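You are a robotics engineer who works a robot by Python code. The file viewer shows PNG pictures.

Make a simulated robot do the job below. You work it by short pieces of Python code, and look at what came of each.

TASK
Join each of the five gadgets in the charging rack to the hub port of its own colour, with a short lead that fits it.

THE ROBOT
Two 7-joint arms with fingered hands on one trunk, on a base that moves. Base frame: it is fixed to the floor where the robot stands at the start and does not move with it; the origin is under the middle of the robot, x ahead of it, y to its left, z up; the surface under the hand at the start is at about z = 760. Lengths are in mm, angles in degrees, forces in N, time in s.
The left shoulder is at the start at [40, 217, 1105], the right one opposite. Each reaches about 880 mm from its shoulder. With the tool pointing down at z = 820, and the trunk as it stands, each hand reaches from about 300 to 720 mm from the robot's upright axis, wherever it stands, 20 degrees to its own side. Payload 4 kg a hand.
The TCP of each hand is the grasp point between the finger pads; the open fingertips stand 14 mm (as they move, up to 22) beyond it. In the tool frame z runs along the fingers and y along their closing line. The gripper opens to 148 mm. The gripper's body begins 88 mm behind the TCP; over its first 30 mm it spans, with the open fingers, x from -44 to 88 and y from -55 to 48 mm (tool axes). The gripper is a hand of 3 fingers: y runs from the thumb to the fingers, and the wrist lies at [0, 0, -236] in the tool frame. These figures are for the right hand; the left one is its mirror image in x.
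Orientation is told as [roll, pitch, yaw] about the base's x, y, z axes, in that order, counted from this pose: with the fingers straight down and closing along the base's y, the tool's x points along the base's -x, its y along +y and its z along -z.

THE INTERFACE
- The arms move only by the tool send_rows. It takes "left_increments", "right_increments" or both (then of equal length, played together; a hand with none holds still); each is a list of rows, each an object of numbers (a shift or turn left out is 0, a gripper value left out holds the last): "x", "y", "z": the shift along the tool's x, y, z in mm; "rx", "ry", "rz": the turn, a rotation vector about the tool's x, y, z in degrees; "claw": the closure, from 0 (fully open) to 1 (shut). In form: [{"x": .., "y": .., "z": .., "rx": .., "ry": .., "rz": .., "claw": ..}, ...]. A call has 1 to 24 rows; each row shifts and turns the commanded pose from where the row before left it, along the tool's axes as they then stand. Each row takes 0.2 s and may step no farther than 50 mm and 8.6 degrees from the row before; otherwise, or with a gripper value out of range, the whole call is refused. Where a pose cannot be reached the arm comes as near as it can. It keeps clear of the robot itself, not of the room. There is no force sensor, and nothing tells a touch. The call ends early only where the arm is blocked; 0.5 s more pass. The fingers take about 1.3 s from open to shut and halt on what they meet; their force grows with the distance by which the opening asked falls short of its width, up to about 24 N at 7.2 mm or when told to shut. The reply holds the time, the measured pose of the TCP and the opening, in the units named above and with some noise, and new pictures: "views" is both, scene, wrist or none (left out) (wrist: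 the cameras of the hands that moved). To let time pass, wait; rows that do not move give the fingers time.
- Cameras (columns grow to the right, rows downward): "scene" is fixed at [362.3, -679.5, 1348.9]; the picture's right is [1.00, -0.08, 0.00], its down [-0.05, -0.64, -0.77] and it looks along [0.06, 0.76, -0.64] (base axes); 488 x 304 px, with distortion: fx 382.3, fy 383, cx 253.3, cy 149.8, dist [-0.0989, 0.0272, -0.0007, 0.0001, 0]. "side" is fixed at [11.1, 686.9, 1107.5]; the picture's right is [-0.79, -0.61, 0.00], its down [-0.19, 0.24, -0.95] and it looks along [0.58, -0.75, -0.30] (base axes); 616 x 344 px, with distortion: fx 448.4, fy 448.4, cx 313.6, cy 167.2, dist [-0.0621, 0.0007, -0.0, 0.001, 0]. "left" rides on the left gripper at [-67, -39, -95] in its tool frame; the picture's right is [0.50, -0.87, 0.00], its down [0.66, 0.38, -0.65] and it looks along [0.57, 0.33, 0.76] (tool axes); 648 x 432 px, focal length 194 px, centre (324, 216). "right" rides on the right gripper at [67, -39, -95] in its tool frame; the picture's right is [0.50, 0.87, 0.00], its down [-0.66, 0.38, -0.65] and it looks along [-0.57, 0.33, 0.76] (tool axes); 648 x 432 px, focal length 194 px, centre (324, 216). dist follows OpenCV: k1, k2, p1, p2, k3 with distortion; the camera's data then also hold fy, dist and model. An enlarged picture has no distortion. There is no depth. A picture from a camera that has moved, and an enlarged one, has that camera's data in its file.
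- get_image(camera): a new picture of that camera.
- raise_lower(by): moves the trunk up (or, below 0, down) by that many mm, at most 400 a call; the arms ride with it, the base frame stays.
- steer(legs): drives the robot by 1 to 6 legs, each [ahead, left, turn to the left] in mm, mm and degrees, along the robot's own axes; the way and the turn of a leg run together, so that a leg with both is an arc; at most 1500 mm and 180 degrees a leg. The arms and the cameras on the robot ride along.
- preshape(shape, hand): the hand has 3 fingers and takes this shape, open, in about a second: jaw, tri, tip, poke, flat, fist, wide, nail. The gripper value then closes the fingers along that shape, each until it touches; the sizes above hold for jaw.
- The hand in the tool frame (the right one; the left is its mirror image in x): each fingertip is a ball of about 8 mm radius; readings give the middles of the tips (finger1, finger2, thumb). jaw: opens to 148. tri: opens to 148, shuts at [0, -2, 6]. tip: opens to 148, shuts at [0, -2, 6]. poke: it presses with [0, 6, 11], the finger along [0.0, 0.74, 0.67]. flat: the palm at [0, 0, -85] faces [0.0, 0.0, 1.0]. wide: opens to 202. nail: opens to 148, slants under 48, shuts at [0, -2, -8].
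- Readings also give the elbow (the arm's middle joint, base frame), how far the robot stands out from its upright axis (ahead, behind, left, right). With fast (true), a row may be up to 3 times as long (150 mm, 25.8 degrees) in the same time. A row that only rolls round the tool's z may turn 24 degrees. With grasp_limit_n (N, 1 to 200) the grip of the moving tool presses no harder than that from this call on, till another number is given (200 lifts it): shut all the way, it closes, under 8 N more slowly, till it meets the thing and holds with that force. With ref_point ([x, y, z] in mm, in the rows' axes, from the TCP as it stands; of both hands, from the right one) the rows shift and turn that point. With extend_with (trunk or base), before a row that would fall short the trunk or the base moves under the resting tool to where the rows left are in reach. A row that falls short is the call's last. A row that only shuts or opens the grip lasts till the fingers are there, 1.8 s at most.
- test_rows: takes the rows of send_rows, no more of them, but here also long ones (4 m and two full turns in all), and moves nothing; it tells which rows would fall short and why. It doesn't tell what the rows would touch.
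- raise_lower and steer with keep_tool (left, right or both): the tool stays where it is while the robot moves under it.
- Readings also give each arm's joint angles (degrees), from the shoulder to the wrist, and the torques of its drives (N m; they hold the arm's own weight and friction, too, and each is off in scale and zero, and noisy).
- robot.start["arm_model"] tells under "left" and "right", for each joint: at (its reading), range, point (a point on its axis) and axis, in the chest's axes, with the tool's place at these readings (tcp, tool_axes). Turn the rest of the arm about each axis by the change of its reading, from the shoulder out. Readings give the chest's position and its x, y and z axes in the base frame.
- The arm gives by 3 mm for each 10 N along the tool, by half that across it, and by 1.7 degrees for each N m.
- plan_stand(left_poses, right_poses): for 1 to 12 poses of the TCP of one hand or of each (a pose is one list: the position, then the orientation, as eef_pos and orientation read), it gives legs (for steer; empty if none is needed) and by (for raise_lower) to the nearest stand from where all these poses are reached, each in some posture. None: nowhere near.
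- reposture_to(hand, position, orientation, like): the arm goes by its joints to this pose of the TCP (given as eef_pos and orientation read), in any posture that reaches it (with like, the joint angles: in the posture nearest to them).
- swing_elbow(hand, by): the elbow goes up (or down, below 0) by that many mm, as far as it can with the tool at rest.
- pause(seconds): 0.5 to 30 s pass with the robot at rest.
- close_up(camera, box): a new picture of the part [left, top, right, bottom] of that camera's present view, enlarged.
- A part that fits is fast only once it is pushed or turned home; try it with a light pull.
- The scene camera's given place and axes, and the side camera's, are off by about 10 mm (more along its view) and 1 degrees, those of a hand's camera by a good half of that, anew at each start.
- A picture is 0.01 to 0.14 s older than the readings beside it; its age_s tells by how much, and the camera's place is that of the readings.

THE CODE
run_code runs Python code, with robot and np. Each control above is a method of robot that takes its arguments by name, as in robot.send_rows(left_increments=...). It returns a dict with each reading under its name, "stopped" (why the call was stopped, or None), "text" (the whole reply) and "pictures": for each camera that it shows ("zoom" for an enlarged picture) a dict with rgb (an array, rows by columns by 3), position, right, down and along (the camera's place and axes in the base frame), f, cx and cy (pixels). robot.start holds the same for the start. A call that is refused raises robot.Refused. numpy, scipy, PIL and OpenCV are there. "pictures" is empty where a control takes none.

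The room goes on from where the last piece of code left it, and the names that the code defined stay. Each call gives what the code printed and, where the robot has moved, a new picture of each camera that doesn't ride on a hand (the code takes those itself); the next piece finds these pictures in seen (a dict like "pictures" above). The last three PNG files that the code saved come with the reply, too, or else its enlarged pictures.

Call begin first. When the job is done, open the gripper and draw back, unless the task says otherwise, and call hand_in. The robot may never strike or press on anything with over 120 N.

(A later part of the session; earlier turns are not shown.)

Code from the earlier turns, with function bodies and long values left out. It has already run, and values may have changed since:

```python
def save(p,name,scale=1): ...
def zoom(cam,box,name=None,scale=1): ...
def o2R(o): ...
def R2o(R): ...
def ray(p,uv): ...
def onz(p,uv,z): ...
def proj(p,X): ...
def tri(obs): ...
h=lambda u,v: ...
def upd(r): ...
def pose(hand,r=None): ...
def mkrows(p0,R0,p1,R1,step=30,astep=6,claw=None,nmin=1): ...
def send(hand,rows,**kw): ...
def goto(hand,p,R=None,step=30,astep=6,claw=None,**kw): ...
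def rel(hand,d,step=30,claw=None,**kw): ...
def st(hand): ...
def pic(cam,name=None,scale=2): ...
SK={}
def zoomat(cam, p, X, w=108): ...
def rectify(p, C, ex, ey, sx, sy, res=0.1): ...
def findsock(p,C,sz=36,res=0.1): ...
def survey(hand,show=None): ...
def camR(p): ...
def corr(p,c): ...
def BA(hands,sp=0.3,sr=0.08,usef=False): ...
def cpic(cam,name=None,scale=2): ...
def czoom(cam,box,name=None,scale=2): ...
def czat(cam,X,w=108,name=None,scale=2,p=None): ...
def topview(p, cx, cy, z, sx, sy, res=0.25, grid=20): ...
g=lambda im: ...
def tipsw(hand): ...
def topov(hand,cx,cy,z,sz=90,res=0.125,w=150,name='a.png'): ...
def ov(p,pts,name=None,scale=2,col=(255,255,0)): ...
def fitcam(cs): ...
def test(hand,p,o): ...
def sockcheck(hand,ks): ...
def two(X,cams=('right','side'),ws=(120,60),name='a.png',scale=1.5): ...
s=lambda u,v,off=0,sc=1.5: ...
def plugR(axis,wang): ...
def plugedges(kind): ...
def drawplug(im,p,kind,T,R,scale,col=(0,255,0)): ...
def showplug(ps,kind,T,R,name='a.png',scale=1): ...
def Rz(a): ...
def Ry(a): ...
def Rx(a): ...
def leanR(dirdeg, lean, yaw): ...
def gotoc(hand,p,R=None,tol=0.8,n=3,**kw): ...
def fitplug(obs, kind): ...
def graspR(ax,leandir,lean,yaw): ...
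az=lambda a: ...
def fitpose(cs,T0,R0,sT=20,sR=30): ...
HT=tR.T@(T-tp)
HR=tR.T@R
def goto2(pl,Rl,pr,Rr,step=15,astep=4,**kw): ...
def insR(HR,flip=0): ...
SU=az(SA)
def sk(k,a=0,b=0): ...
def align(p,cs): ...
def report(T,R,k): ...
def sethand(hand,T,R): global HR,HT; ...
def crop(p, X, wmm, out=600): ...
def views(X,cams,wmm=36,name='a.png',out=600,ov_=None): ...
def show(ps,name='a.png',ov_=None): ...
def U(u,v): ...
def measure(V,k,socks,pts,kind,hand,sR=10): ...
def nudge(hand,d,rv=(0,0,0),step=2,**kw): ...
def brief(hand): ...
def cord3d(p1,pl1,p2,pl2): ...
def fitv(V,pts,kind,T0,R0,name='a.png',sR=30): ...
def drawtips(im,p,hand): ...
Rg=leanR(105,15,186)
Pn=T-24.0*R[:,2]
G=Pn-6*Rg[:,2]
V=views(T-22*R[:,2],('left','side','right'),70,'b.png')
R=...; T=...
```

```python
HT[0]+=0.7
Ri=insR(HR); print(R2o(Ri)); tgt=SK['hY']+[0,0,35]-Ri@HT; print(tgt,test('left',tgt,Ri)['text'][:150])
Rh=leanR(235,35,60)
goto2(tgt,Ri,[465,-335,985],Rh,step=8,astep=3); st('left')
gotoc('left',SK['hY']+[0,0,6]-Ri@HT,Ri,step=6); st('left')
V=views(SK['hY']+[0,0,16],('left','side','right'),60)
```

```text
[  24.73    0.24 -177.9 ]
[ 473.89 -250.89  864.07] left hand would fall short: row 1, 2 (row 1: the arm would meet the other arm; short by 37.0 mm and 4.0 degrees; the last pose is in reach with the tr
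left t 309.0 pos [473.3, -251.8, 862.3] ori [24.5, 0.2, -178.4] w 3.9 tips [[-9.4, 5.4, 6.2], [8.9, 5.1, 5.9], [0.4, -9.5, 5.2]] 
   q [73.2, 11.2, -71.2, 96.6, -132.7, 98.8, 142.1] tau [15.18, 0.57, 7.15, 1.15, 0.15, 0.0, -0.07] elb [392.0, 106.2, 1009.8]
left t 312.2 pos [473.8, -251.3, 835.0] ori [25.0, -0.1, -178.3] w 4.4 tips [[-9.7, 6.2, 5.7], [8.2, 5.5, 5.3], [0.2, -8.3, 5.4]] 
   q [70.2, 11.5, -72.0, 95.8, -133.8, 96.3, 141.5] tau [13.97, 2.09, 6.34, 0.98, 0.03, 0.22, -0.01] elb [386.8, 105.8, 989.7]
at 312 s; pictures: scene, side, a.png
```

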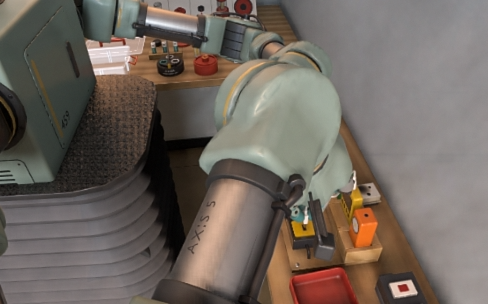

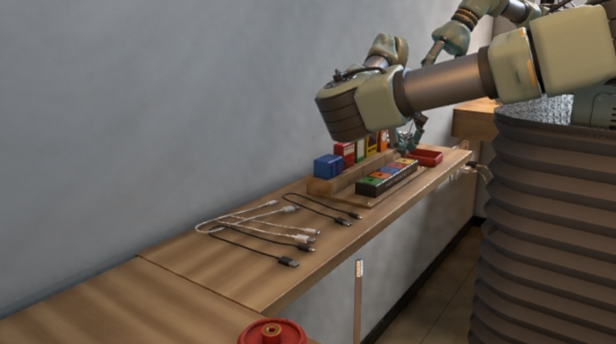

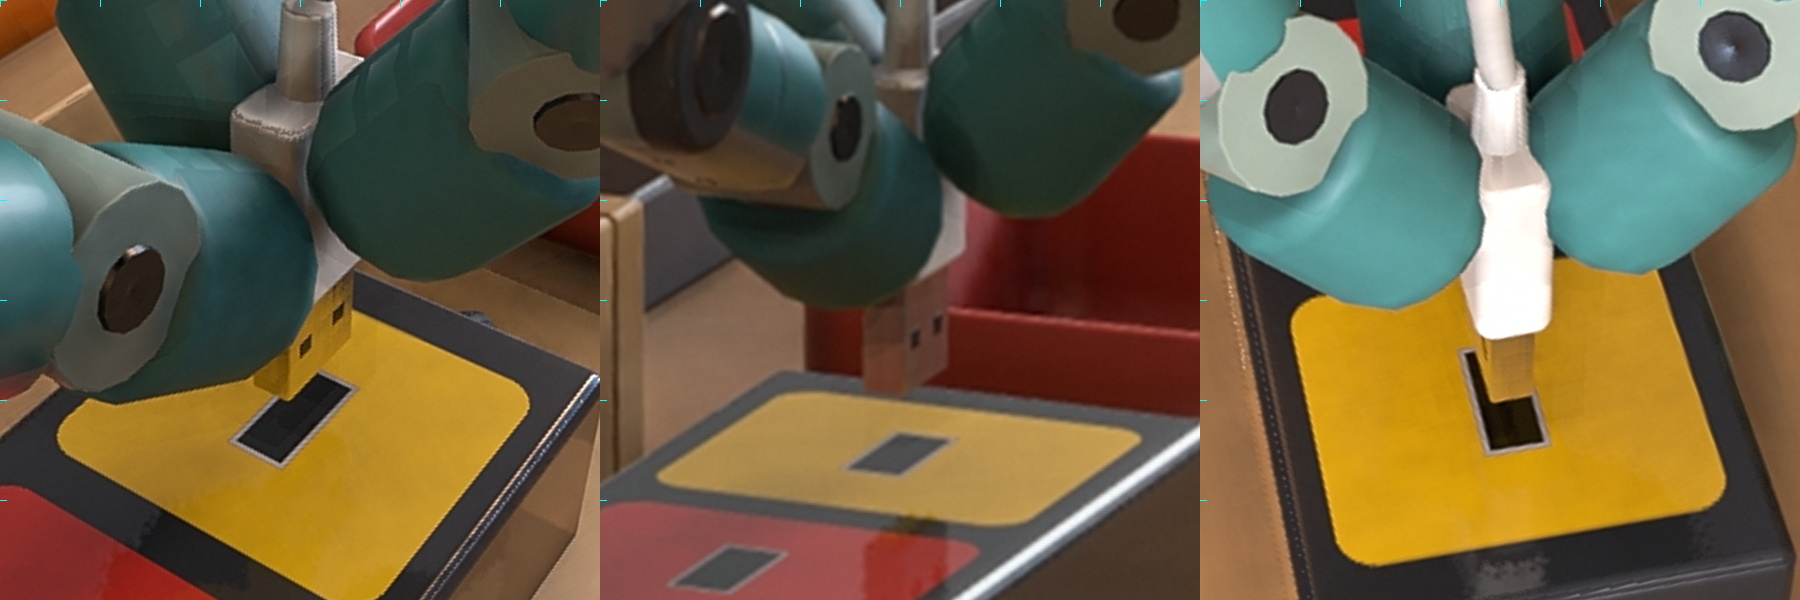

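```python
T,R=measure(V,'hY',[(294.5,414),(901,455),(1504.5,398)],[(254,385,(6,2.25,0)),(289,400,(6,-2.25,0)),(351,337,(-6,-2.25,0)),(863,390,(6,2.25,0)),(901,395,(6,-2.25,0)),(947,371,(-6,-2.25,0)),(1492,403,(-6,-2.25,0)),(1534,396,(-6,2.25,0)),(1498,80,(0,0,-40)),(307,2,(0,0,-40)),(947,262,(-6,-2.25,-12)),(351,277,(-6,-2.25,-12))],'A','left')
sethand('left',T,R)
```

```text
align [ 0.59 -0.07] res px [0. 0.]
align [-0.1  -0.18] res px [-0.  0.]
align [-0.47  0.29] res px [-0.  0.]
res mm [-0.67  0.23 -0.53  0.5  -0.26  0.53 -0.06  0.39  0.29  0.4   0.31  0.09 -0.2  -0.12 -0.04 -0.17  0.3   0.22  0.23  0.93  0.52 -0.59  0.29 -2.61]
tip off: along(y) -0.03 across(x) -0.58 up 7.61 | axis lean y 2.1 x 0.1 | twist 0.4
in hand [-1.   -5.96 31.49] axis [ 0.   -0.46  0.89] width az -91.7
at 312 s; pictures: a.png
```

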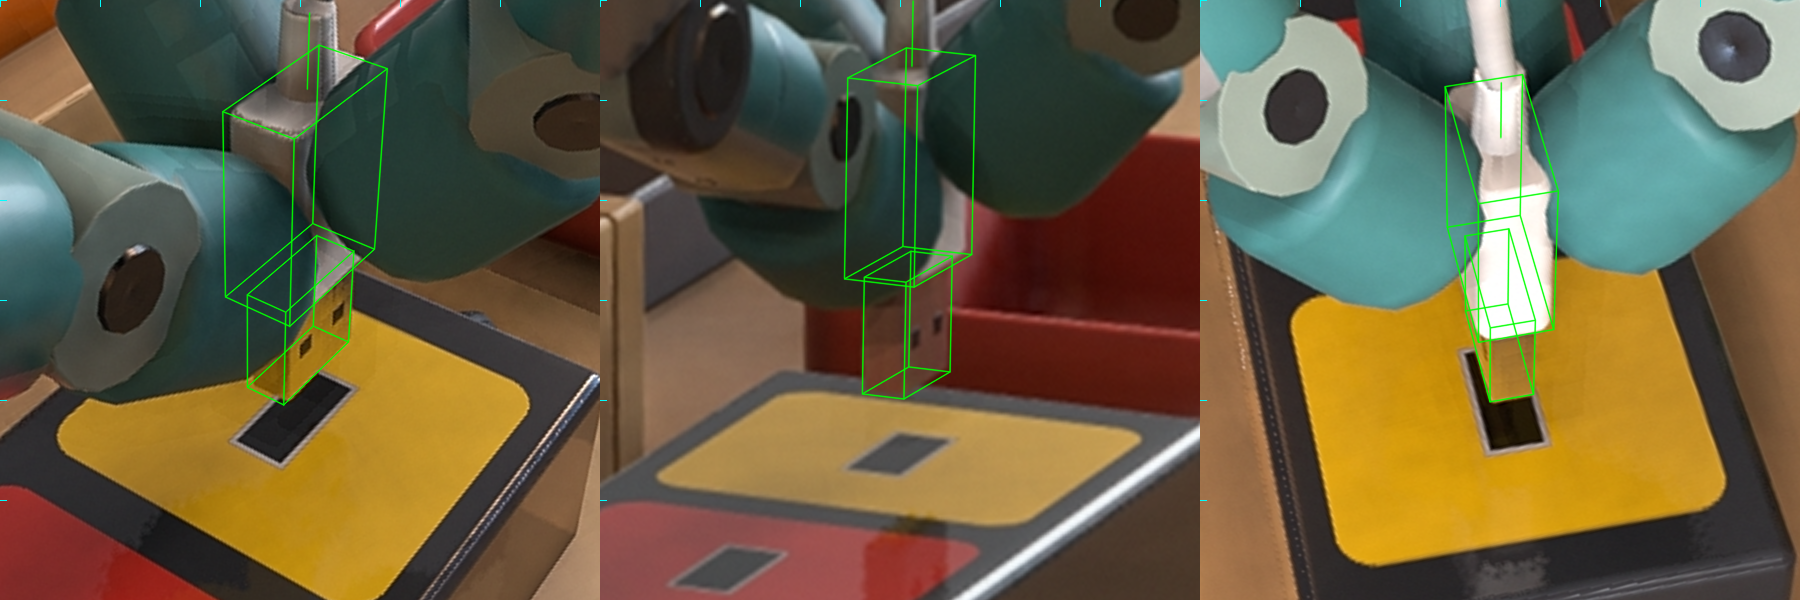

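```python
nudge('left',[0.6,0.3,-6.2],(-1.5,0,0)); brief('left')
V=views(SK['hY']+[0,0,6],('left','side','right'),30)
```

```text
[473.6, -250.6, 827.8] [26.2, -0.2, -178.4] 4.5 [13.01, 1.96, 5.54, 1.09] [5.7, 5.9, 5.4]
at 314 s; pictures: scene, side, a.png
```

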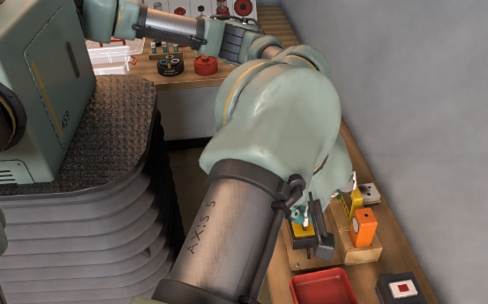

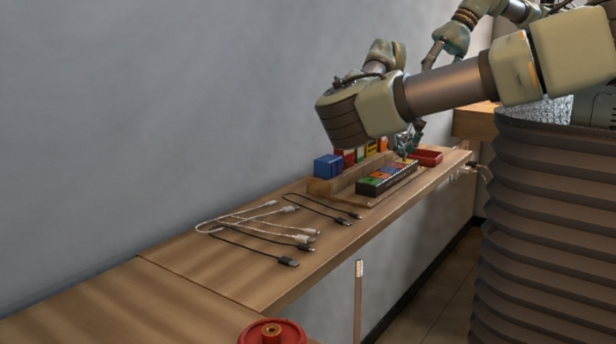

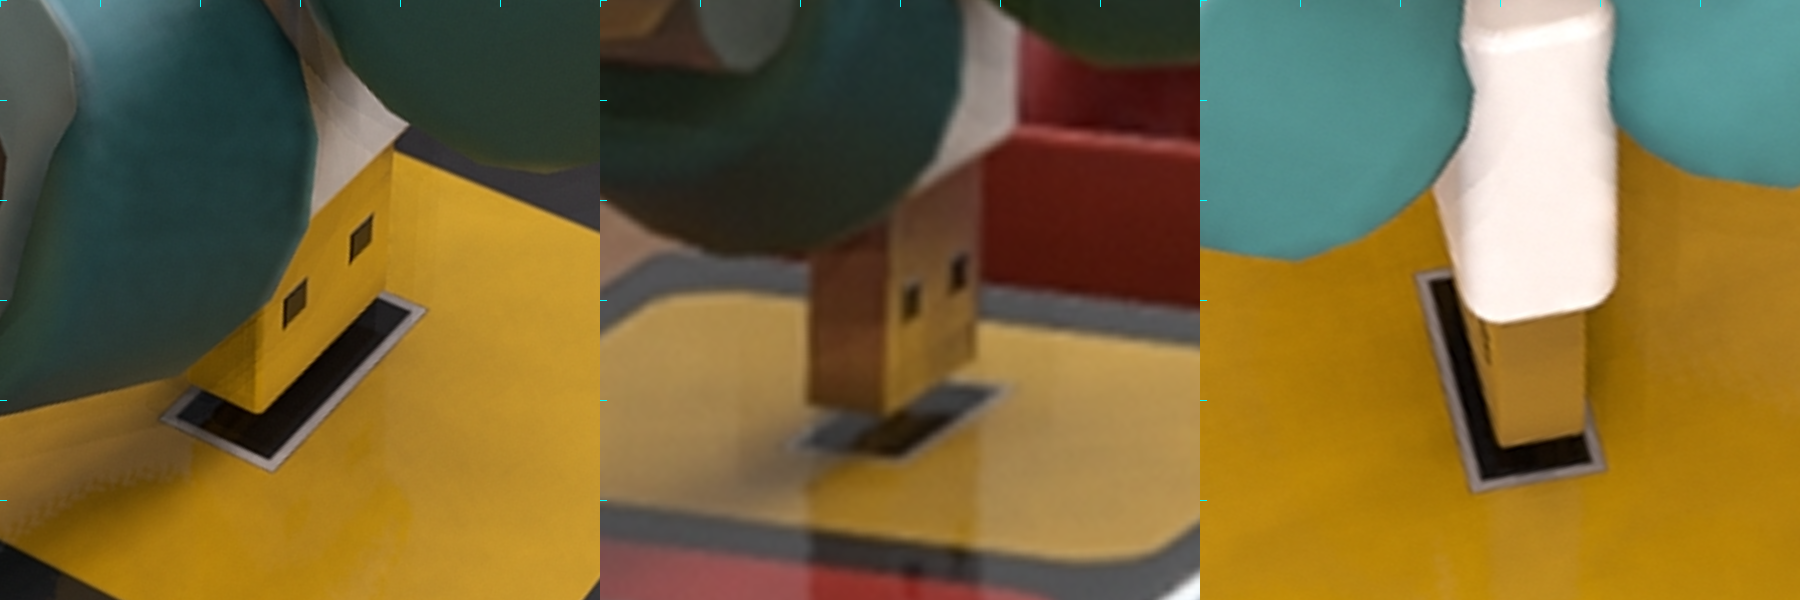

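```python
nudge('left',[-0.3,-0.2,-2.5],step=1); brief('left')
nudge('left',[0,0,-2],step=1); brief('left')
V=views(SK['hY']+[0,0,8],('left','side','right'),36,'a.png',out=500)
nudge('left',[0,0,-2],step=1,grasp_limit_n=16); brief('left')
nudge('left',[0,0,-2],step=1); brief('left')
V=views(SK['hY']+[0,0,12],('left','side','right'),44,'b.png')
```

```text
[474.5, -251.1, 824.9] [26.2, -0.3, -178.4] 4.3 [13.34, 1.89, 5.67, 0.83] [5.7, 5.9, 5.4]
[473.5, -250.0, 824.3] [26.2, -0.3, -178.4] 4.8 [12.98, 1.84, 5.33, 0.92] [5.7, 5.9, 5.4]
[474.6, -250.6, 822.4] [26.2, -0.3, -178.4] 4.8 [13.28, 1.63, 5.48, 1.0] [6.2, 5.2, 2.8]
[473.3, -251.0, 820.5] [26.3, -0.2, -178.5] 4.7 [11.91, 2.42, 4.85, 0.13] [6.2, 5.5, 2.8]
at 324 s; pictures: scene, side, a.png, b.png
```

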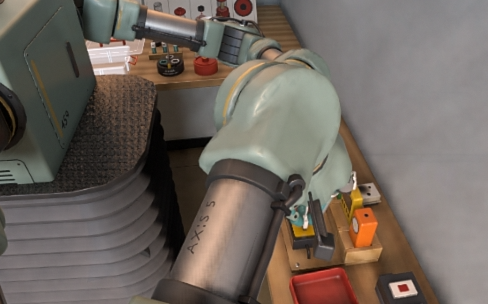

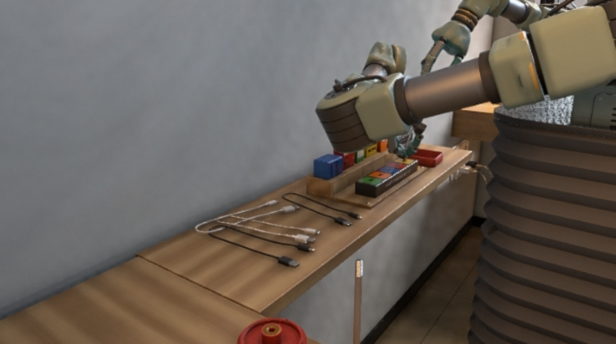

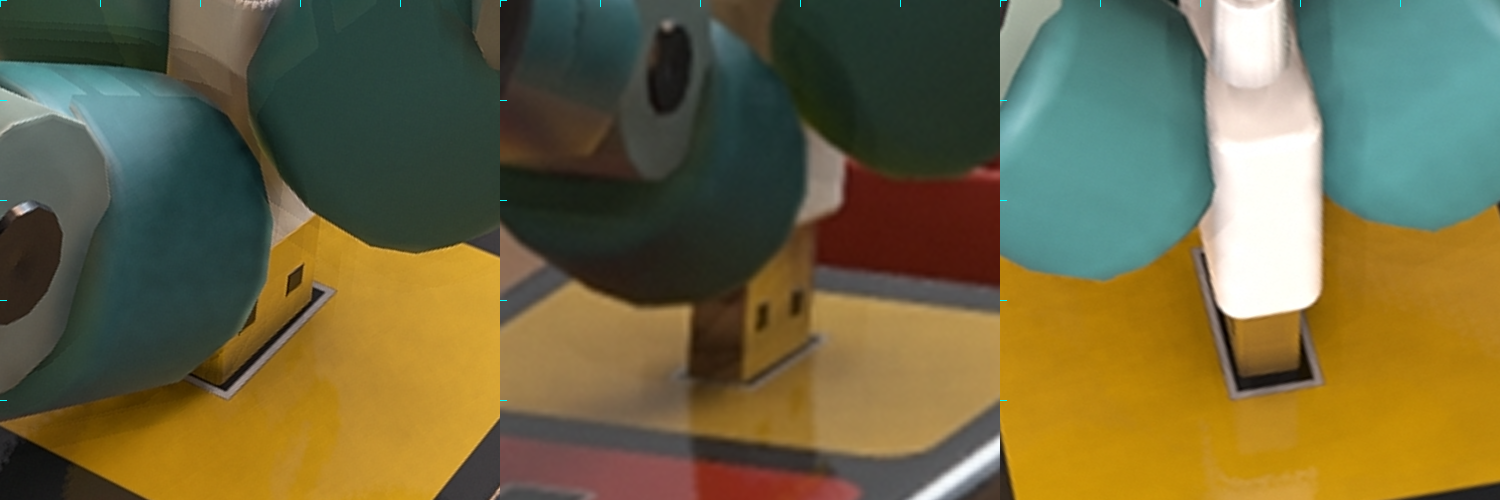

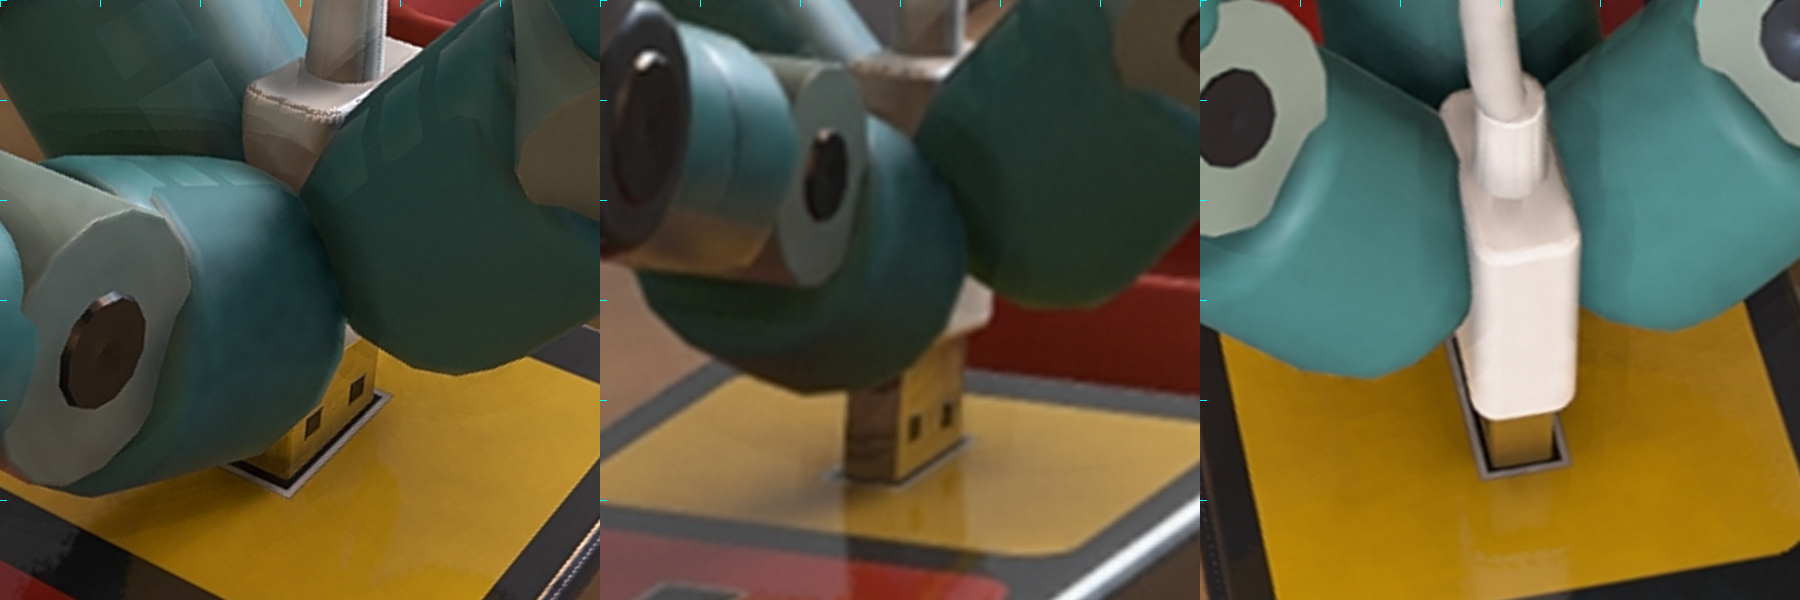

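```python
for i in range(4): nudge('left',[0,0,-2],step=1,grasp_limit_n=20); brief('left')
V=views(SK['hY']+[0,0,12],('left','side','right'),44,'b.png')
```

```text
[472.6, -249.5, 821.0] [26.4, -0.1, -178.5] 4.9 [12.02, 1.9, 3.97, -0.34] [4.9, 4.9, 2.6]
[473.6, -249.7, 820.6] [26.5, 0.0, -178.4] 4.1 [10.94, 2.9, 3.35, -0.4] [4.9, 5.3, 4.5]
[474.6, -249.2, 818.8] [26.5, 0.0, -178.5] 5.3 [10.78, 2.54, 3.42, -0.6] [4.9, 5.3, 3.4]
[474.3, -249.7, 817.8] [26.5, 0.0, -178.5] 4.4 [10.22, 2.5, 2.49, -0.63] [4.9, 5.3, 3.4]
at 329 s; pictures: scene, side, b.png
```

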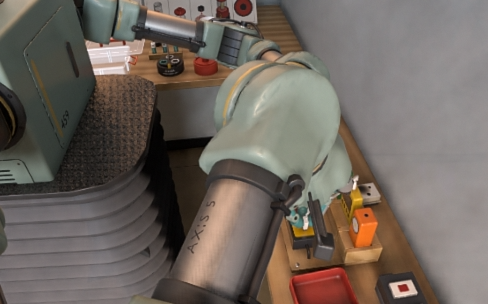

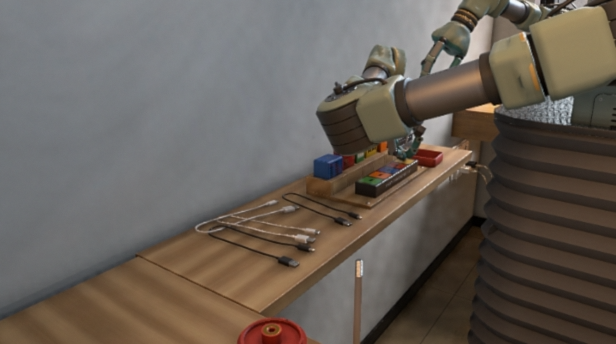

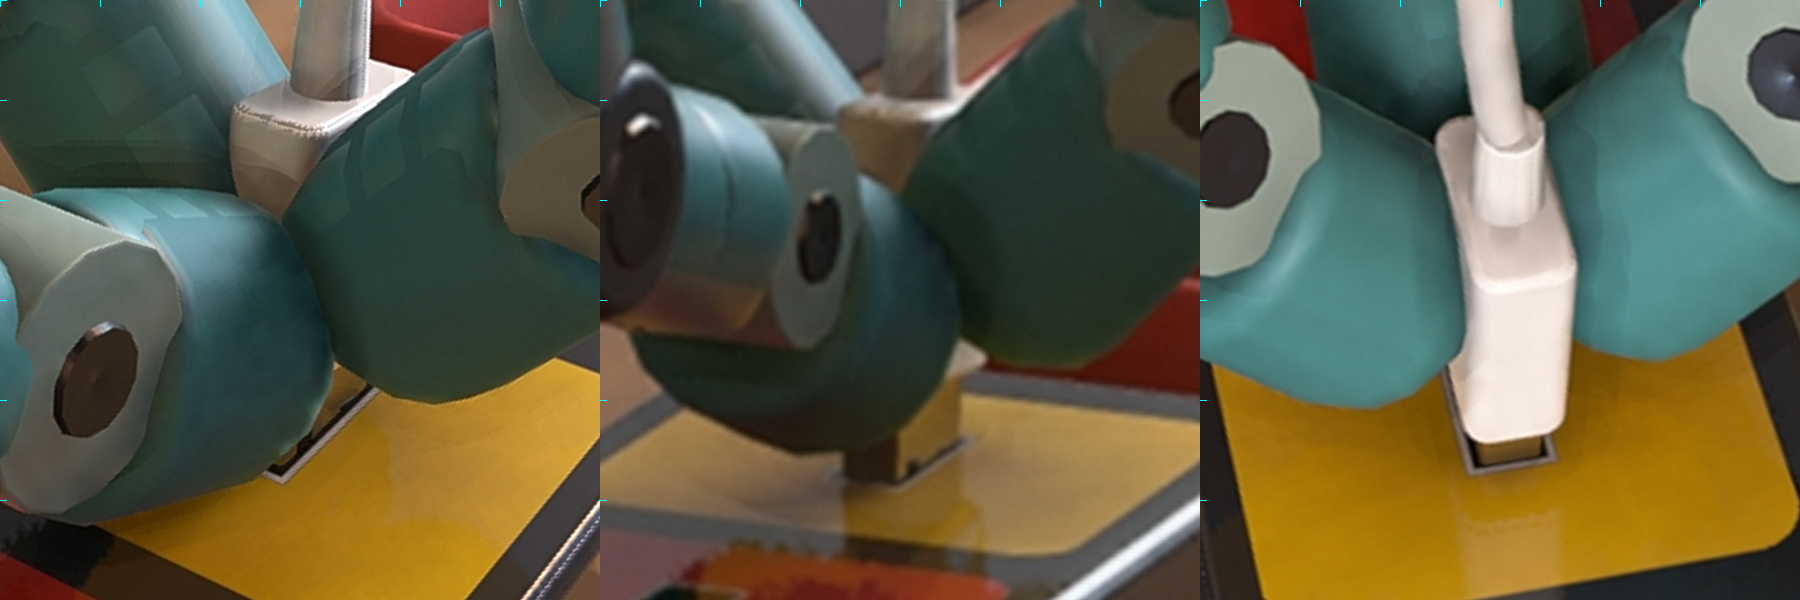

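```python
for i in range(2): nudge('left',[0,0,-1.5],step=1); brief('left')
nudge('left',[0,0,7],step=2); brief('left')
send('left',[{'claw':0.9},{'claw':0.82}]); upd(robot.pause(seconds=0.5)); brief('left')
Rv=leanR(93,6,182.75); G=SK['hY']+[0,0,4+16]-6*Rv[:,2]+1.5*SU
goto('left',G,Rv,step=2,astep=3); st('left')
V=views(SK['hY']+[0,0,14],('left','side','right'),60,'b.png')
```

```text
[473.4, -249.4, 814.7] [26.4, -0.1, -178.4] 5.6 [10.52, 0.47, 3.53, 1.12] [5.1, 5.3, 3.4]
[473.5, -249.3, 814.2] [26.4, 0.0, -178.5] 5.4 [9.83, 0.59, 2.88, 0.77] [5.1, 5.3, 3.4]
[473.2, -249.6, 815.1] [26.1, -0.3, -178.3] 5.4 [14.98, -0.94, 6.33, 2.08] [5.1, 5.3, 3.4]
[472.7, -250.7, 818.6] [26.3, -0.2, -178.5] 24.6 [12.8, 1.97, 4.91, 0.63] [5.7, 6.2, 6.2]
left t 338.7 pos [475.5, -257.3, 821.5] ori [6.0, 0.0, -176.8] w 24.6 tips [[-17.7, 11.0, 5.7], [18.4, 10.0, 6.2], [0.9, -22.1, 7.1]] 
   q [79.5, 0.9, -83.5, 83.6, -135.3, 107.9, 140.4] tau [15.67, 0.27, 7.19, 0.84, 0.15, 0.2, -0.05] elb [400.3, 40.6, 1041.5]
at 339 s; pictures: scene, side, b.png
```

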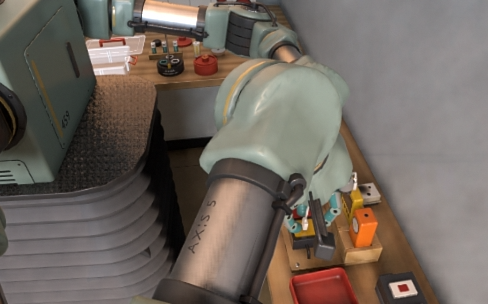

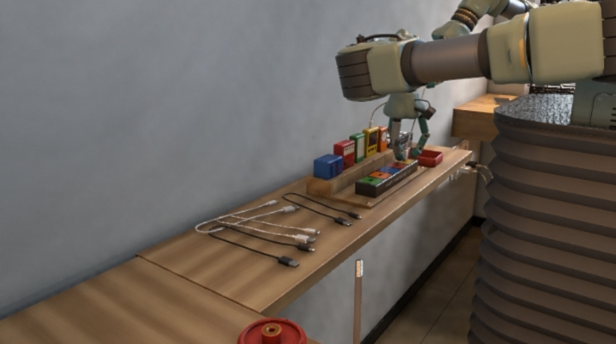

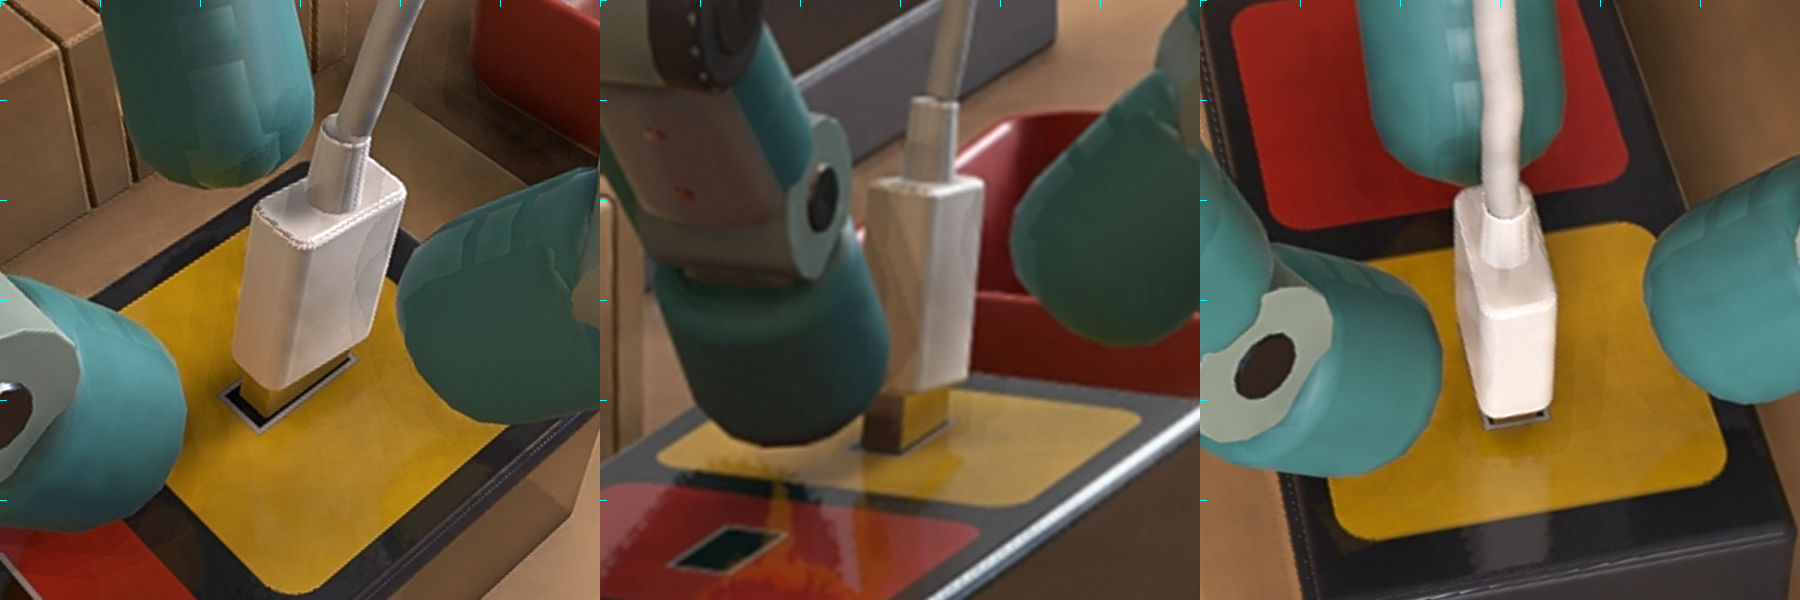

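```python
rel('left',[-1.2,1.5,1.5]); 
send('left',[{'claw':1.0}],grasp_limit_n=4); send('left',[{'claw':1.0},{}],grasp_limit_n=20); brief('left')
V=views(SK['hY']+[0,0,12],('left','side','right'),44,'a.png',out=500)
for i in range(5): rel('left',[0,0,-2],step=1); brief('left')
V=views(SK['hY']+[0,0,12],('left','side','right'),44,'b.png')
```

```text
[474.0, -254.9, 820.4] [6.1, 0.0, -176.8] 3.0 [15.55, -0.67, 7.42, 0.7] [6.4, 5.7, 4.6]
[473.6, -254.6, 820.2] [6.2, -0.1, -176.9] 3.4 [13.26, -0.33, 6.35, 0.79] [6.4, 5.7, 3.4]
[473.6, -254.7, 820.0] [6.2, 0.0, -176.9] 3.2 [12.05, -1.75, 5.52, 1.05] [6.4, 5.7, 3.6]
[475.1, -253.4, 820.3] [6.2, -0.1, -176.9] 3.8 [10.77, -1.48, 4.47, 0.55] [6.4, 5.5, 3.6]
[474.3, -255.1, 818.3] [6.2, 0.0, -176.9] 3.9 [10.45, -1.47, 4.2, 1.02] [5.0, 5.5, 3.6]
[476.1, -253.2, 818.6] [6.2, -0.1, -176.9] 4.2 [9.5, -0.97, 3.58, 0.89] [5.0, 5.5, 3.6]
at 351 s; pictures: scene, side, a.png, b.png
```

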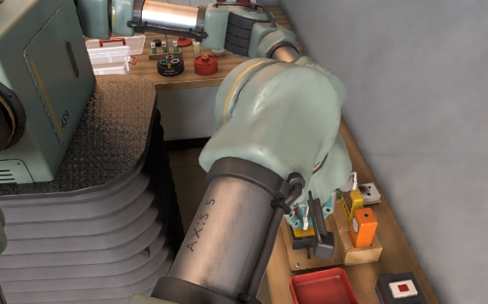

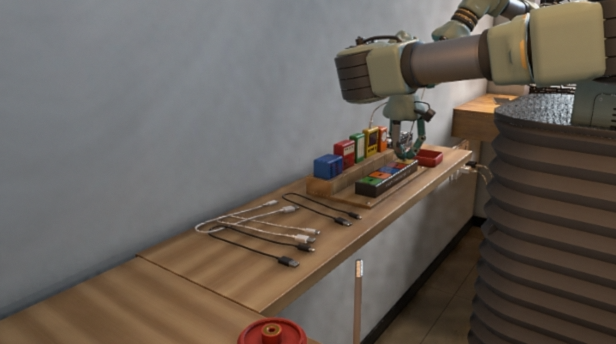

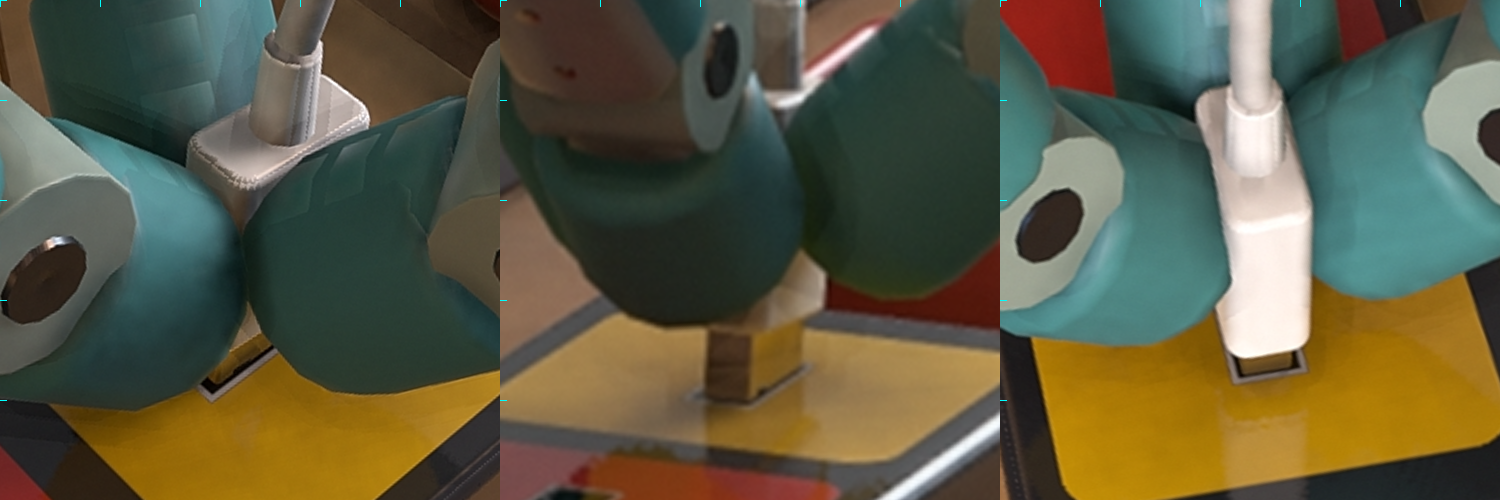

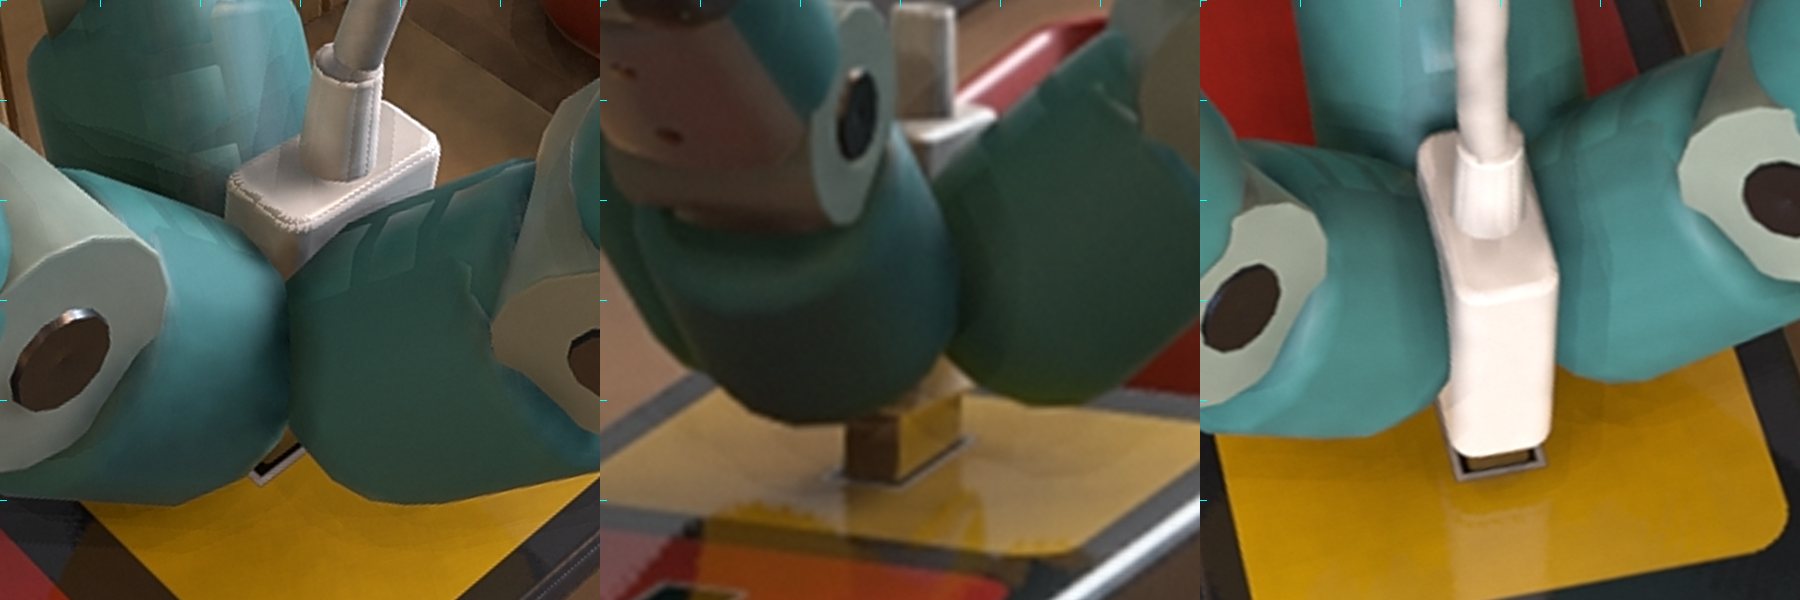

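```python
rel('left',[-0.5,1.5,-6],step=3,grasp_limit_n=30); brief('left')
V=views(SK['hY']+[0,0,12],('left','side','right'),44,'b.png')
```

```text
[474.6, -250.1, 814.2] [6.3, 0.1, -176.7] 4.2 [8.01, -3.27, 3.08, 0.09] [5.9, 5.9, 2.4]
at 356 s; pictures: scene, side, b.png
```

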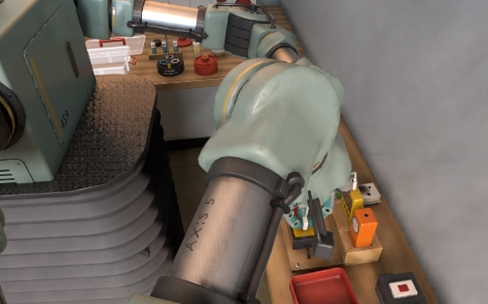

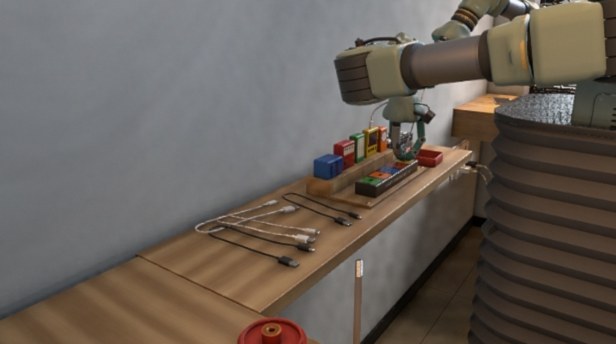

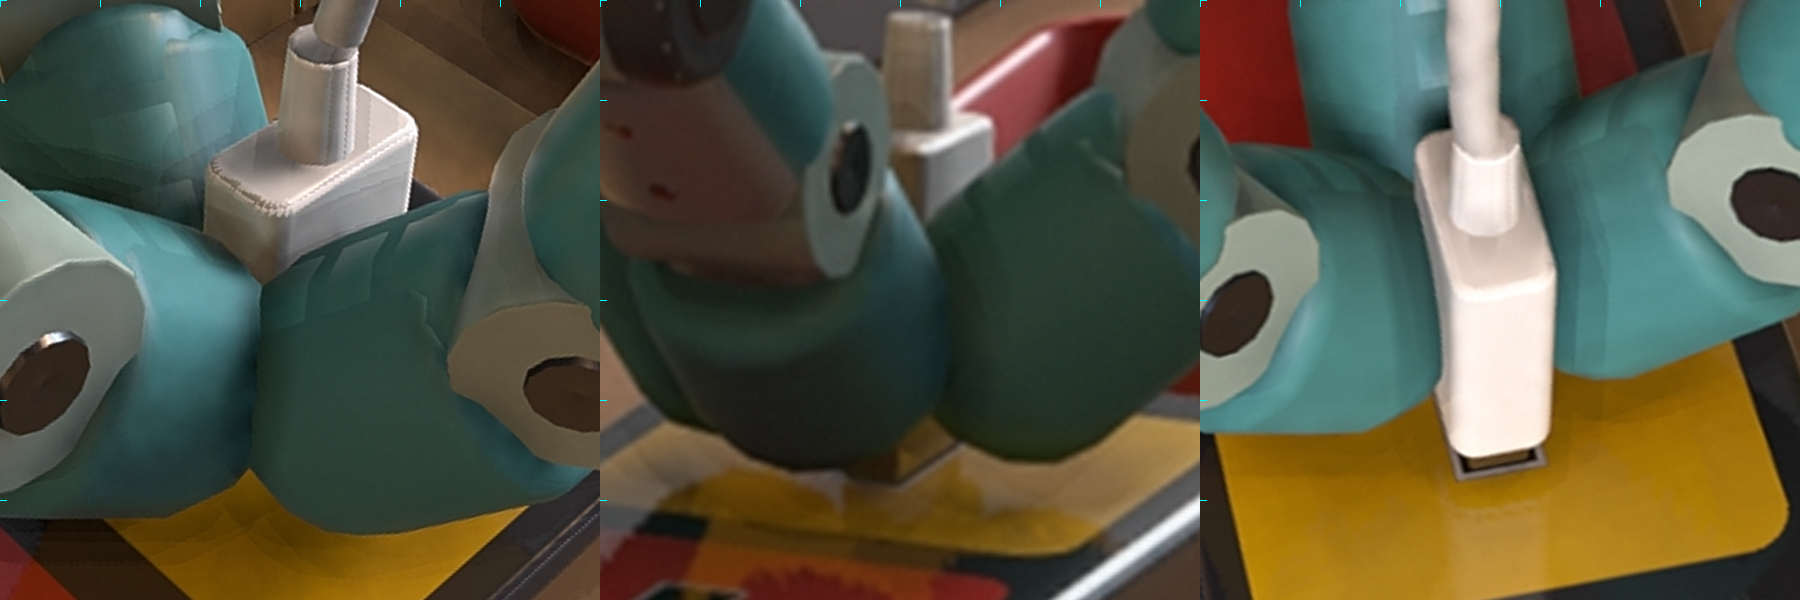

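```python
rel('left',[0.5,-2,7],step=3.5); brief('left')
send('left',[{'claw':0.85,'z':-2},{'claw':0.82,'z':-2}]); upd(robot.pause(seconds=0.5)); brief('left')
Rv=leanR(93,3,182.75); G=SK['hY']+[0,0,5+20.5+1.5+8]-6*Rv[:,2]-1.0*SU
gotoc('left',G,Rv,step=4,astep=3); st('left'); print(G)
V=views(SK['hY']+[0,0,20],('left','side','right'),60,'b.png')
```

```text
[473.9, -251.7, 814.7] [6.1, 0.0, -176.6] 5.2 [12.86, -4.13, 6.42, 1.03] [3.6, 4.3, 2.4]
[474.1, -253.5, 816.3] [6.1, -0.1, -176.8] 25.7 [15.3, -0.42, 7.15, 0.76] [6.5, 5.7, 6.0]
left t 362.7 pos [473.8, -259.5, 837.6] ori [3.2, 0.0, -177.4] w 25.7 tips [[-19.0, 9.2, 6.5], [18.4, 11.3, 5.7], [0.1, -21.2, 6.0]] 
   q [82.7, -1.3, -84.8, 81.8, -134.0, 111.0, 139.3] tau [15.23, 1.15, 7.47, 0.6, 0.16, 0.11, -0.01] elb [401.9, 29.0, 1063.7]
[ 473.59 -259.87  837.33]
at 363 s; pictures: scene, side, b.png
```

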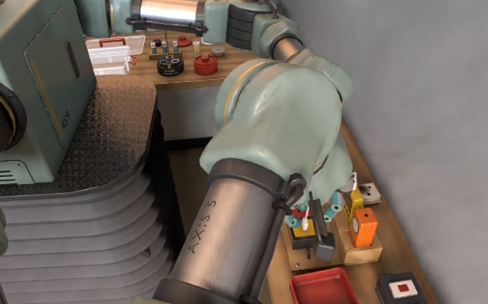

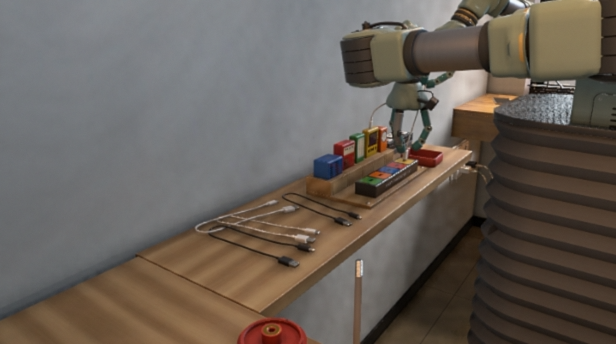

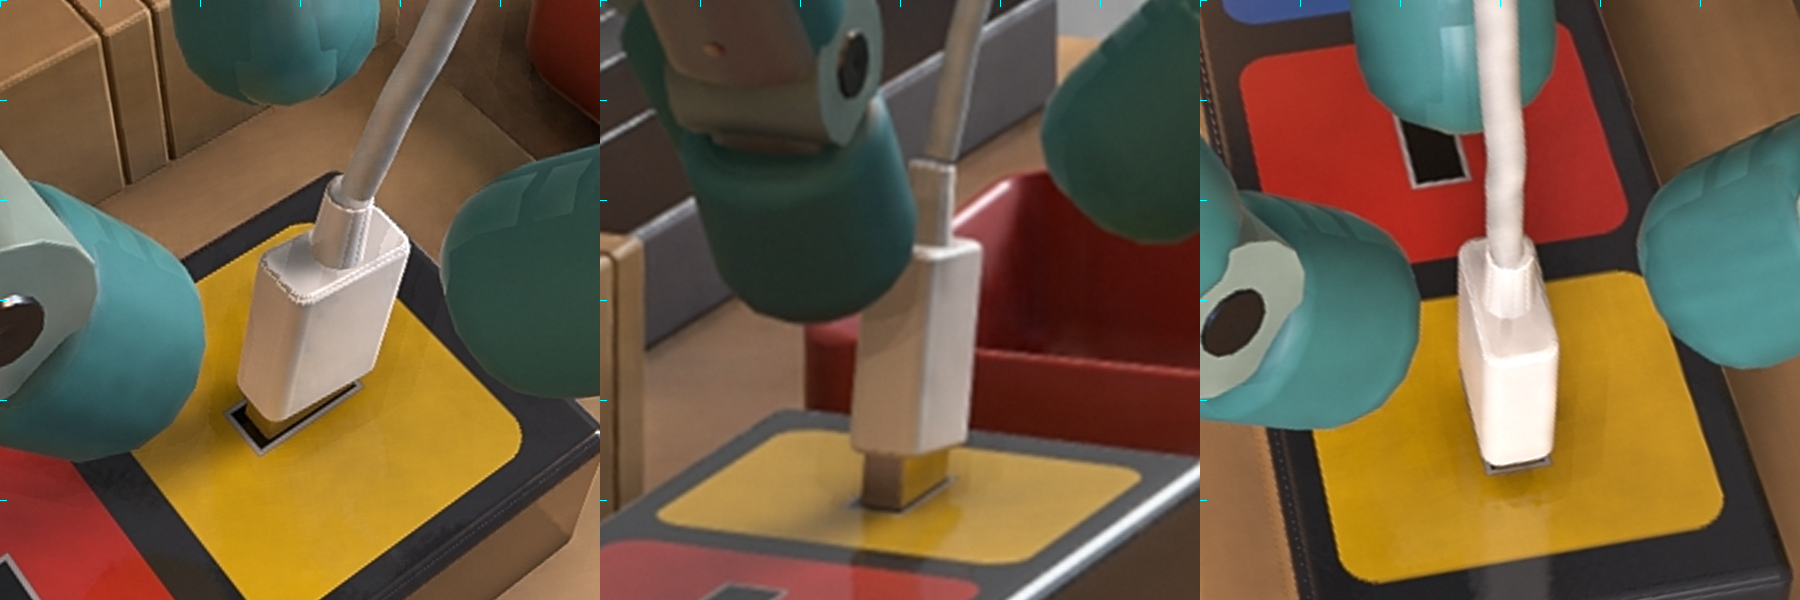

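```python
send('left',[{'claw':1.0}],grasp_limit_n=5); st('left')
V=views(SK['hY']+[0,0,18],('left','side','right'),50,'a.png',out=500)
for i in range(5): rel('left',[0,0,-2.5],step=2.5,grasp_limit_n=10); brief('left')
V=views(SK['hY']+[0,0,18],('left','side','right'),50,'b.png')
```

```text
left t 369.0 pos [474.1, -259.3, 836.9] ori [3.2, 0.0, -177.4] w 0.1 tips [[-7.2, 2.7, 6.7], [7.3, 2.0, 6.3], [-0.3, -5.7, 6.5]] 
   q [82.8, -1.2, -84.8, 81.9, -134.0, 111.0, 139.2] tau [15.21, 1.08, 6.78, 0.46, 0.09, 0.21, -0.07] elb [402.9, 28.3, 1061.6]
[473.6, -259.0, 836.7] [3.2, 0.1, -177.4] 0.1 [12.57, 1.42, 5.33, 0.0] [6.7, 6.3, 6.1]
[474.1, -259.6, 836.7] [3.2, 0.1, -177.1] 0.1 [11.37, -0.34, 3.96, -0.17] [7.2, 6.3, 6.1]
[472.9, -257.4, 834.6] [3.0, 0.1, -177.2] 0.1 [11.66, -1.71, 4.81, 0.0] [5.7, 6.5, 5.2]
[473.2, -257.3, 834.5] [3.0, 0.1, -177.1] 0.1 [9.79, -3.03, 4.5, -0.02] [5.7, 6.5, 5.2]
[473.4, -257.1, 834.2] [3.0, 0.1, -177.1] 0.1 [8.19, -2.19, 3.57, -0.29] [5.7, 6.5, 5.2]
at 372 s; pictures: scene, side, a.png, b.png
```

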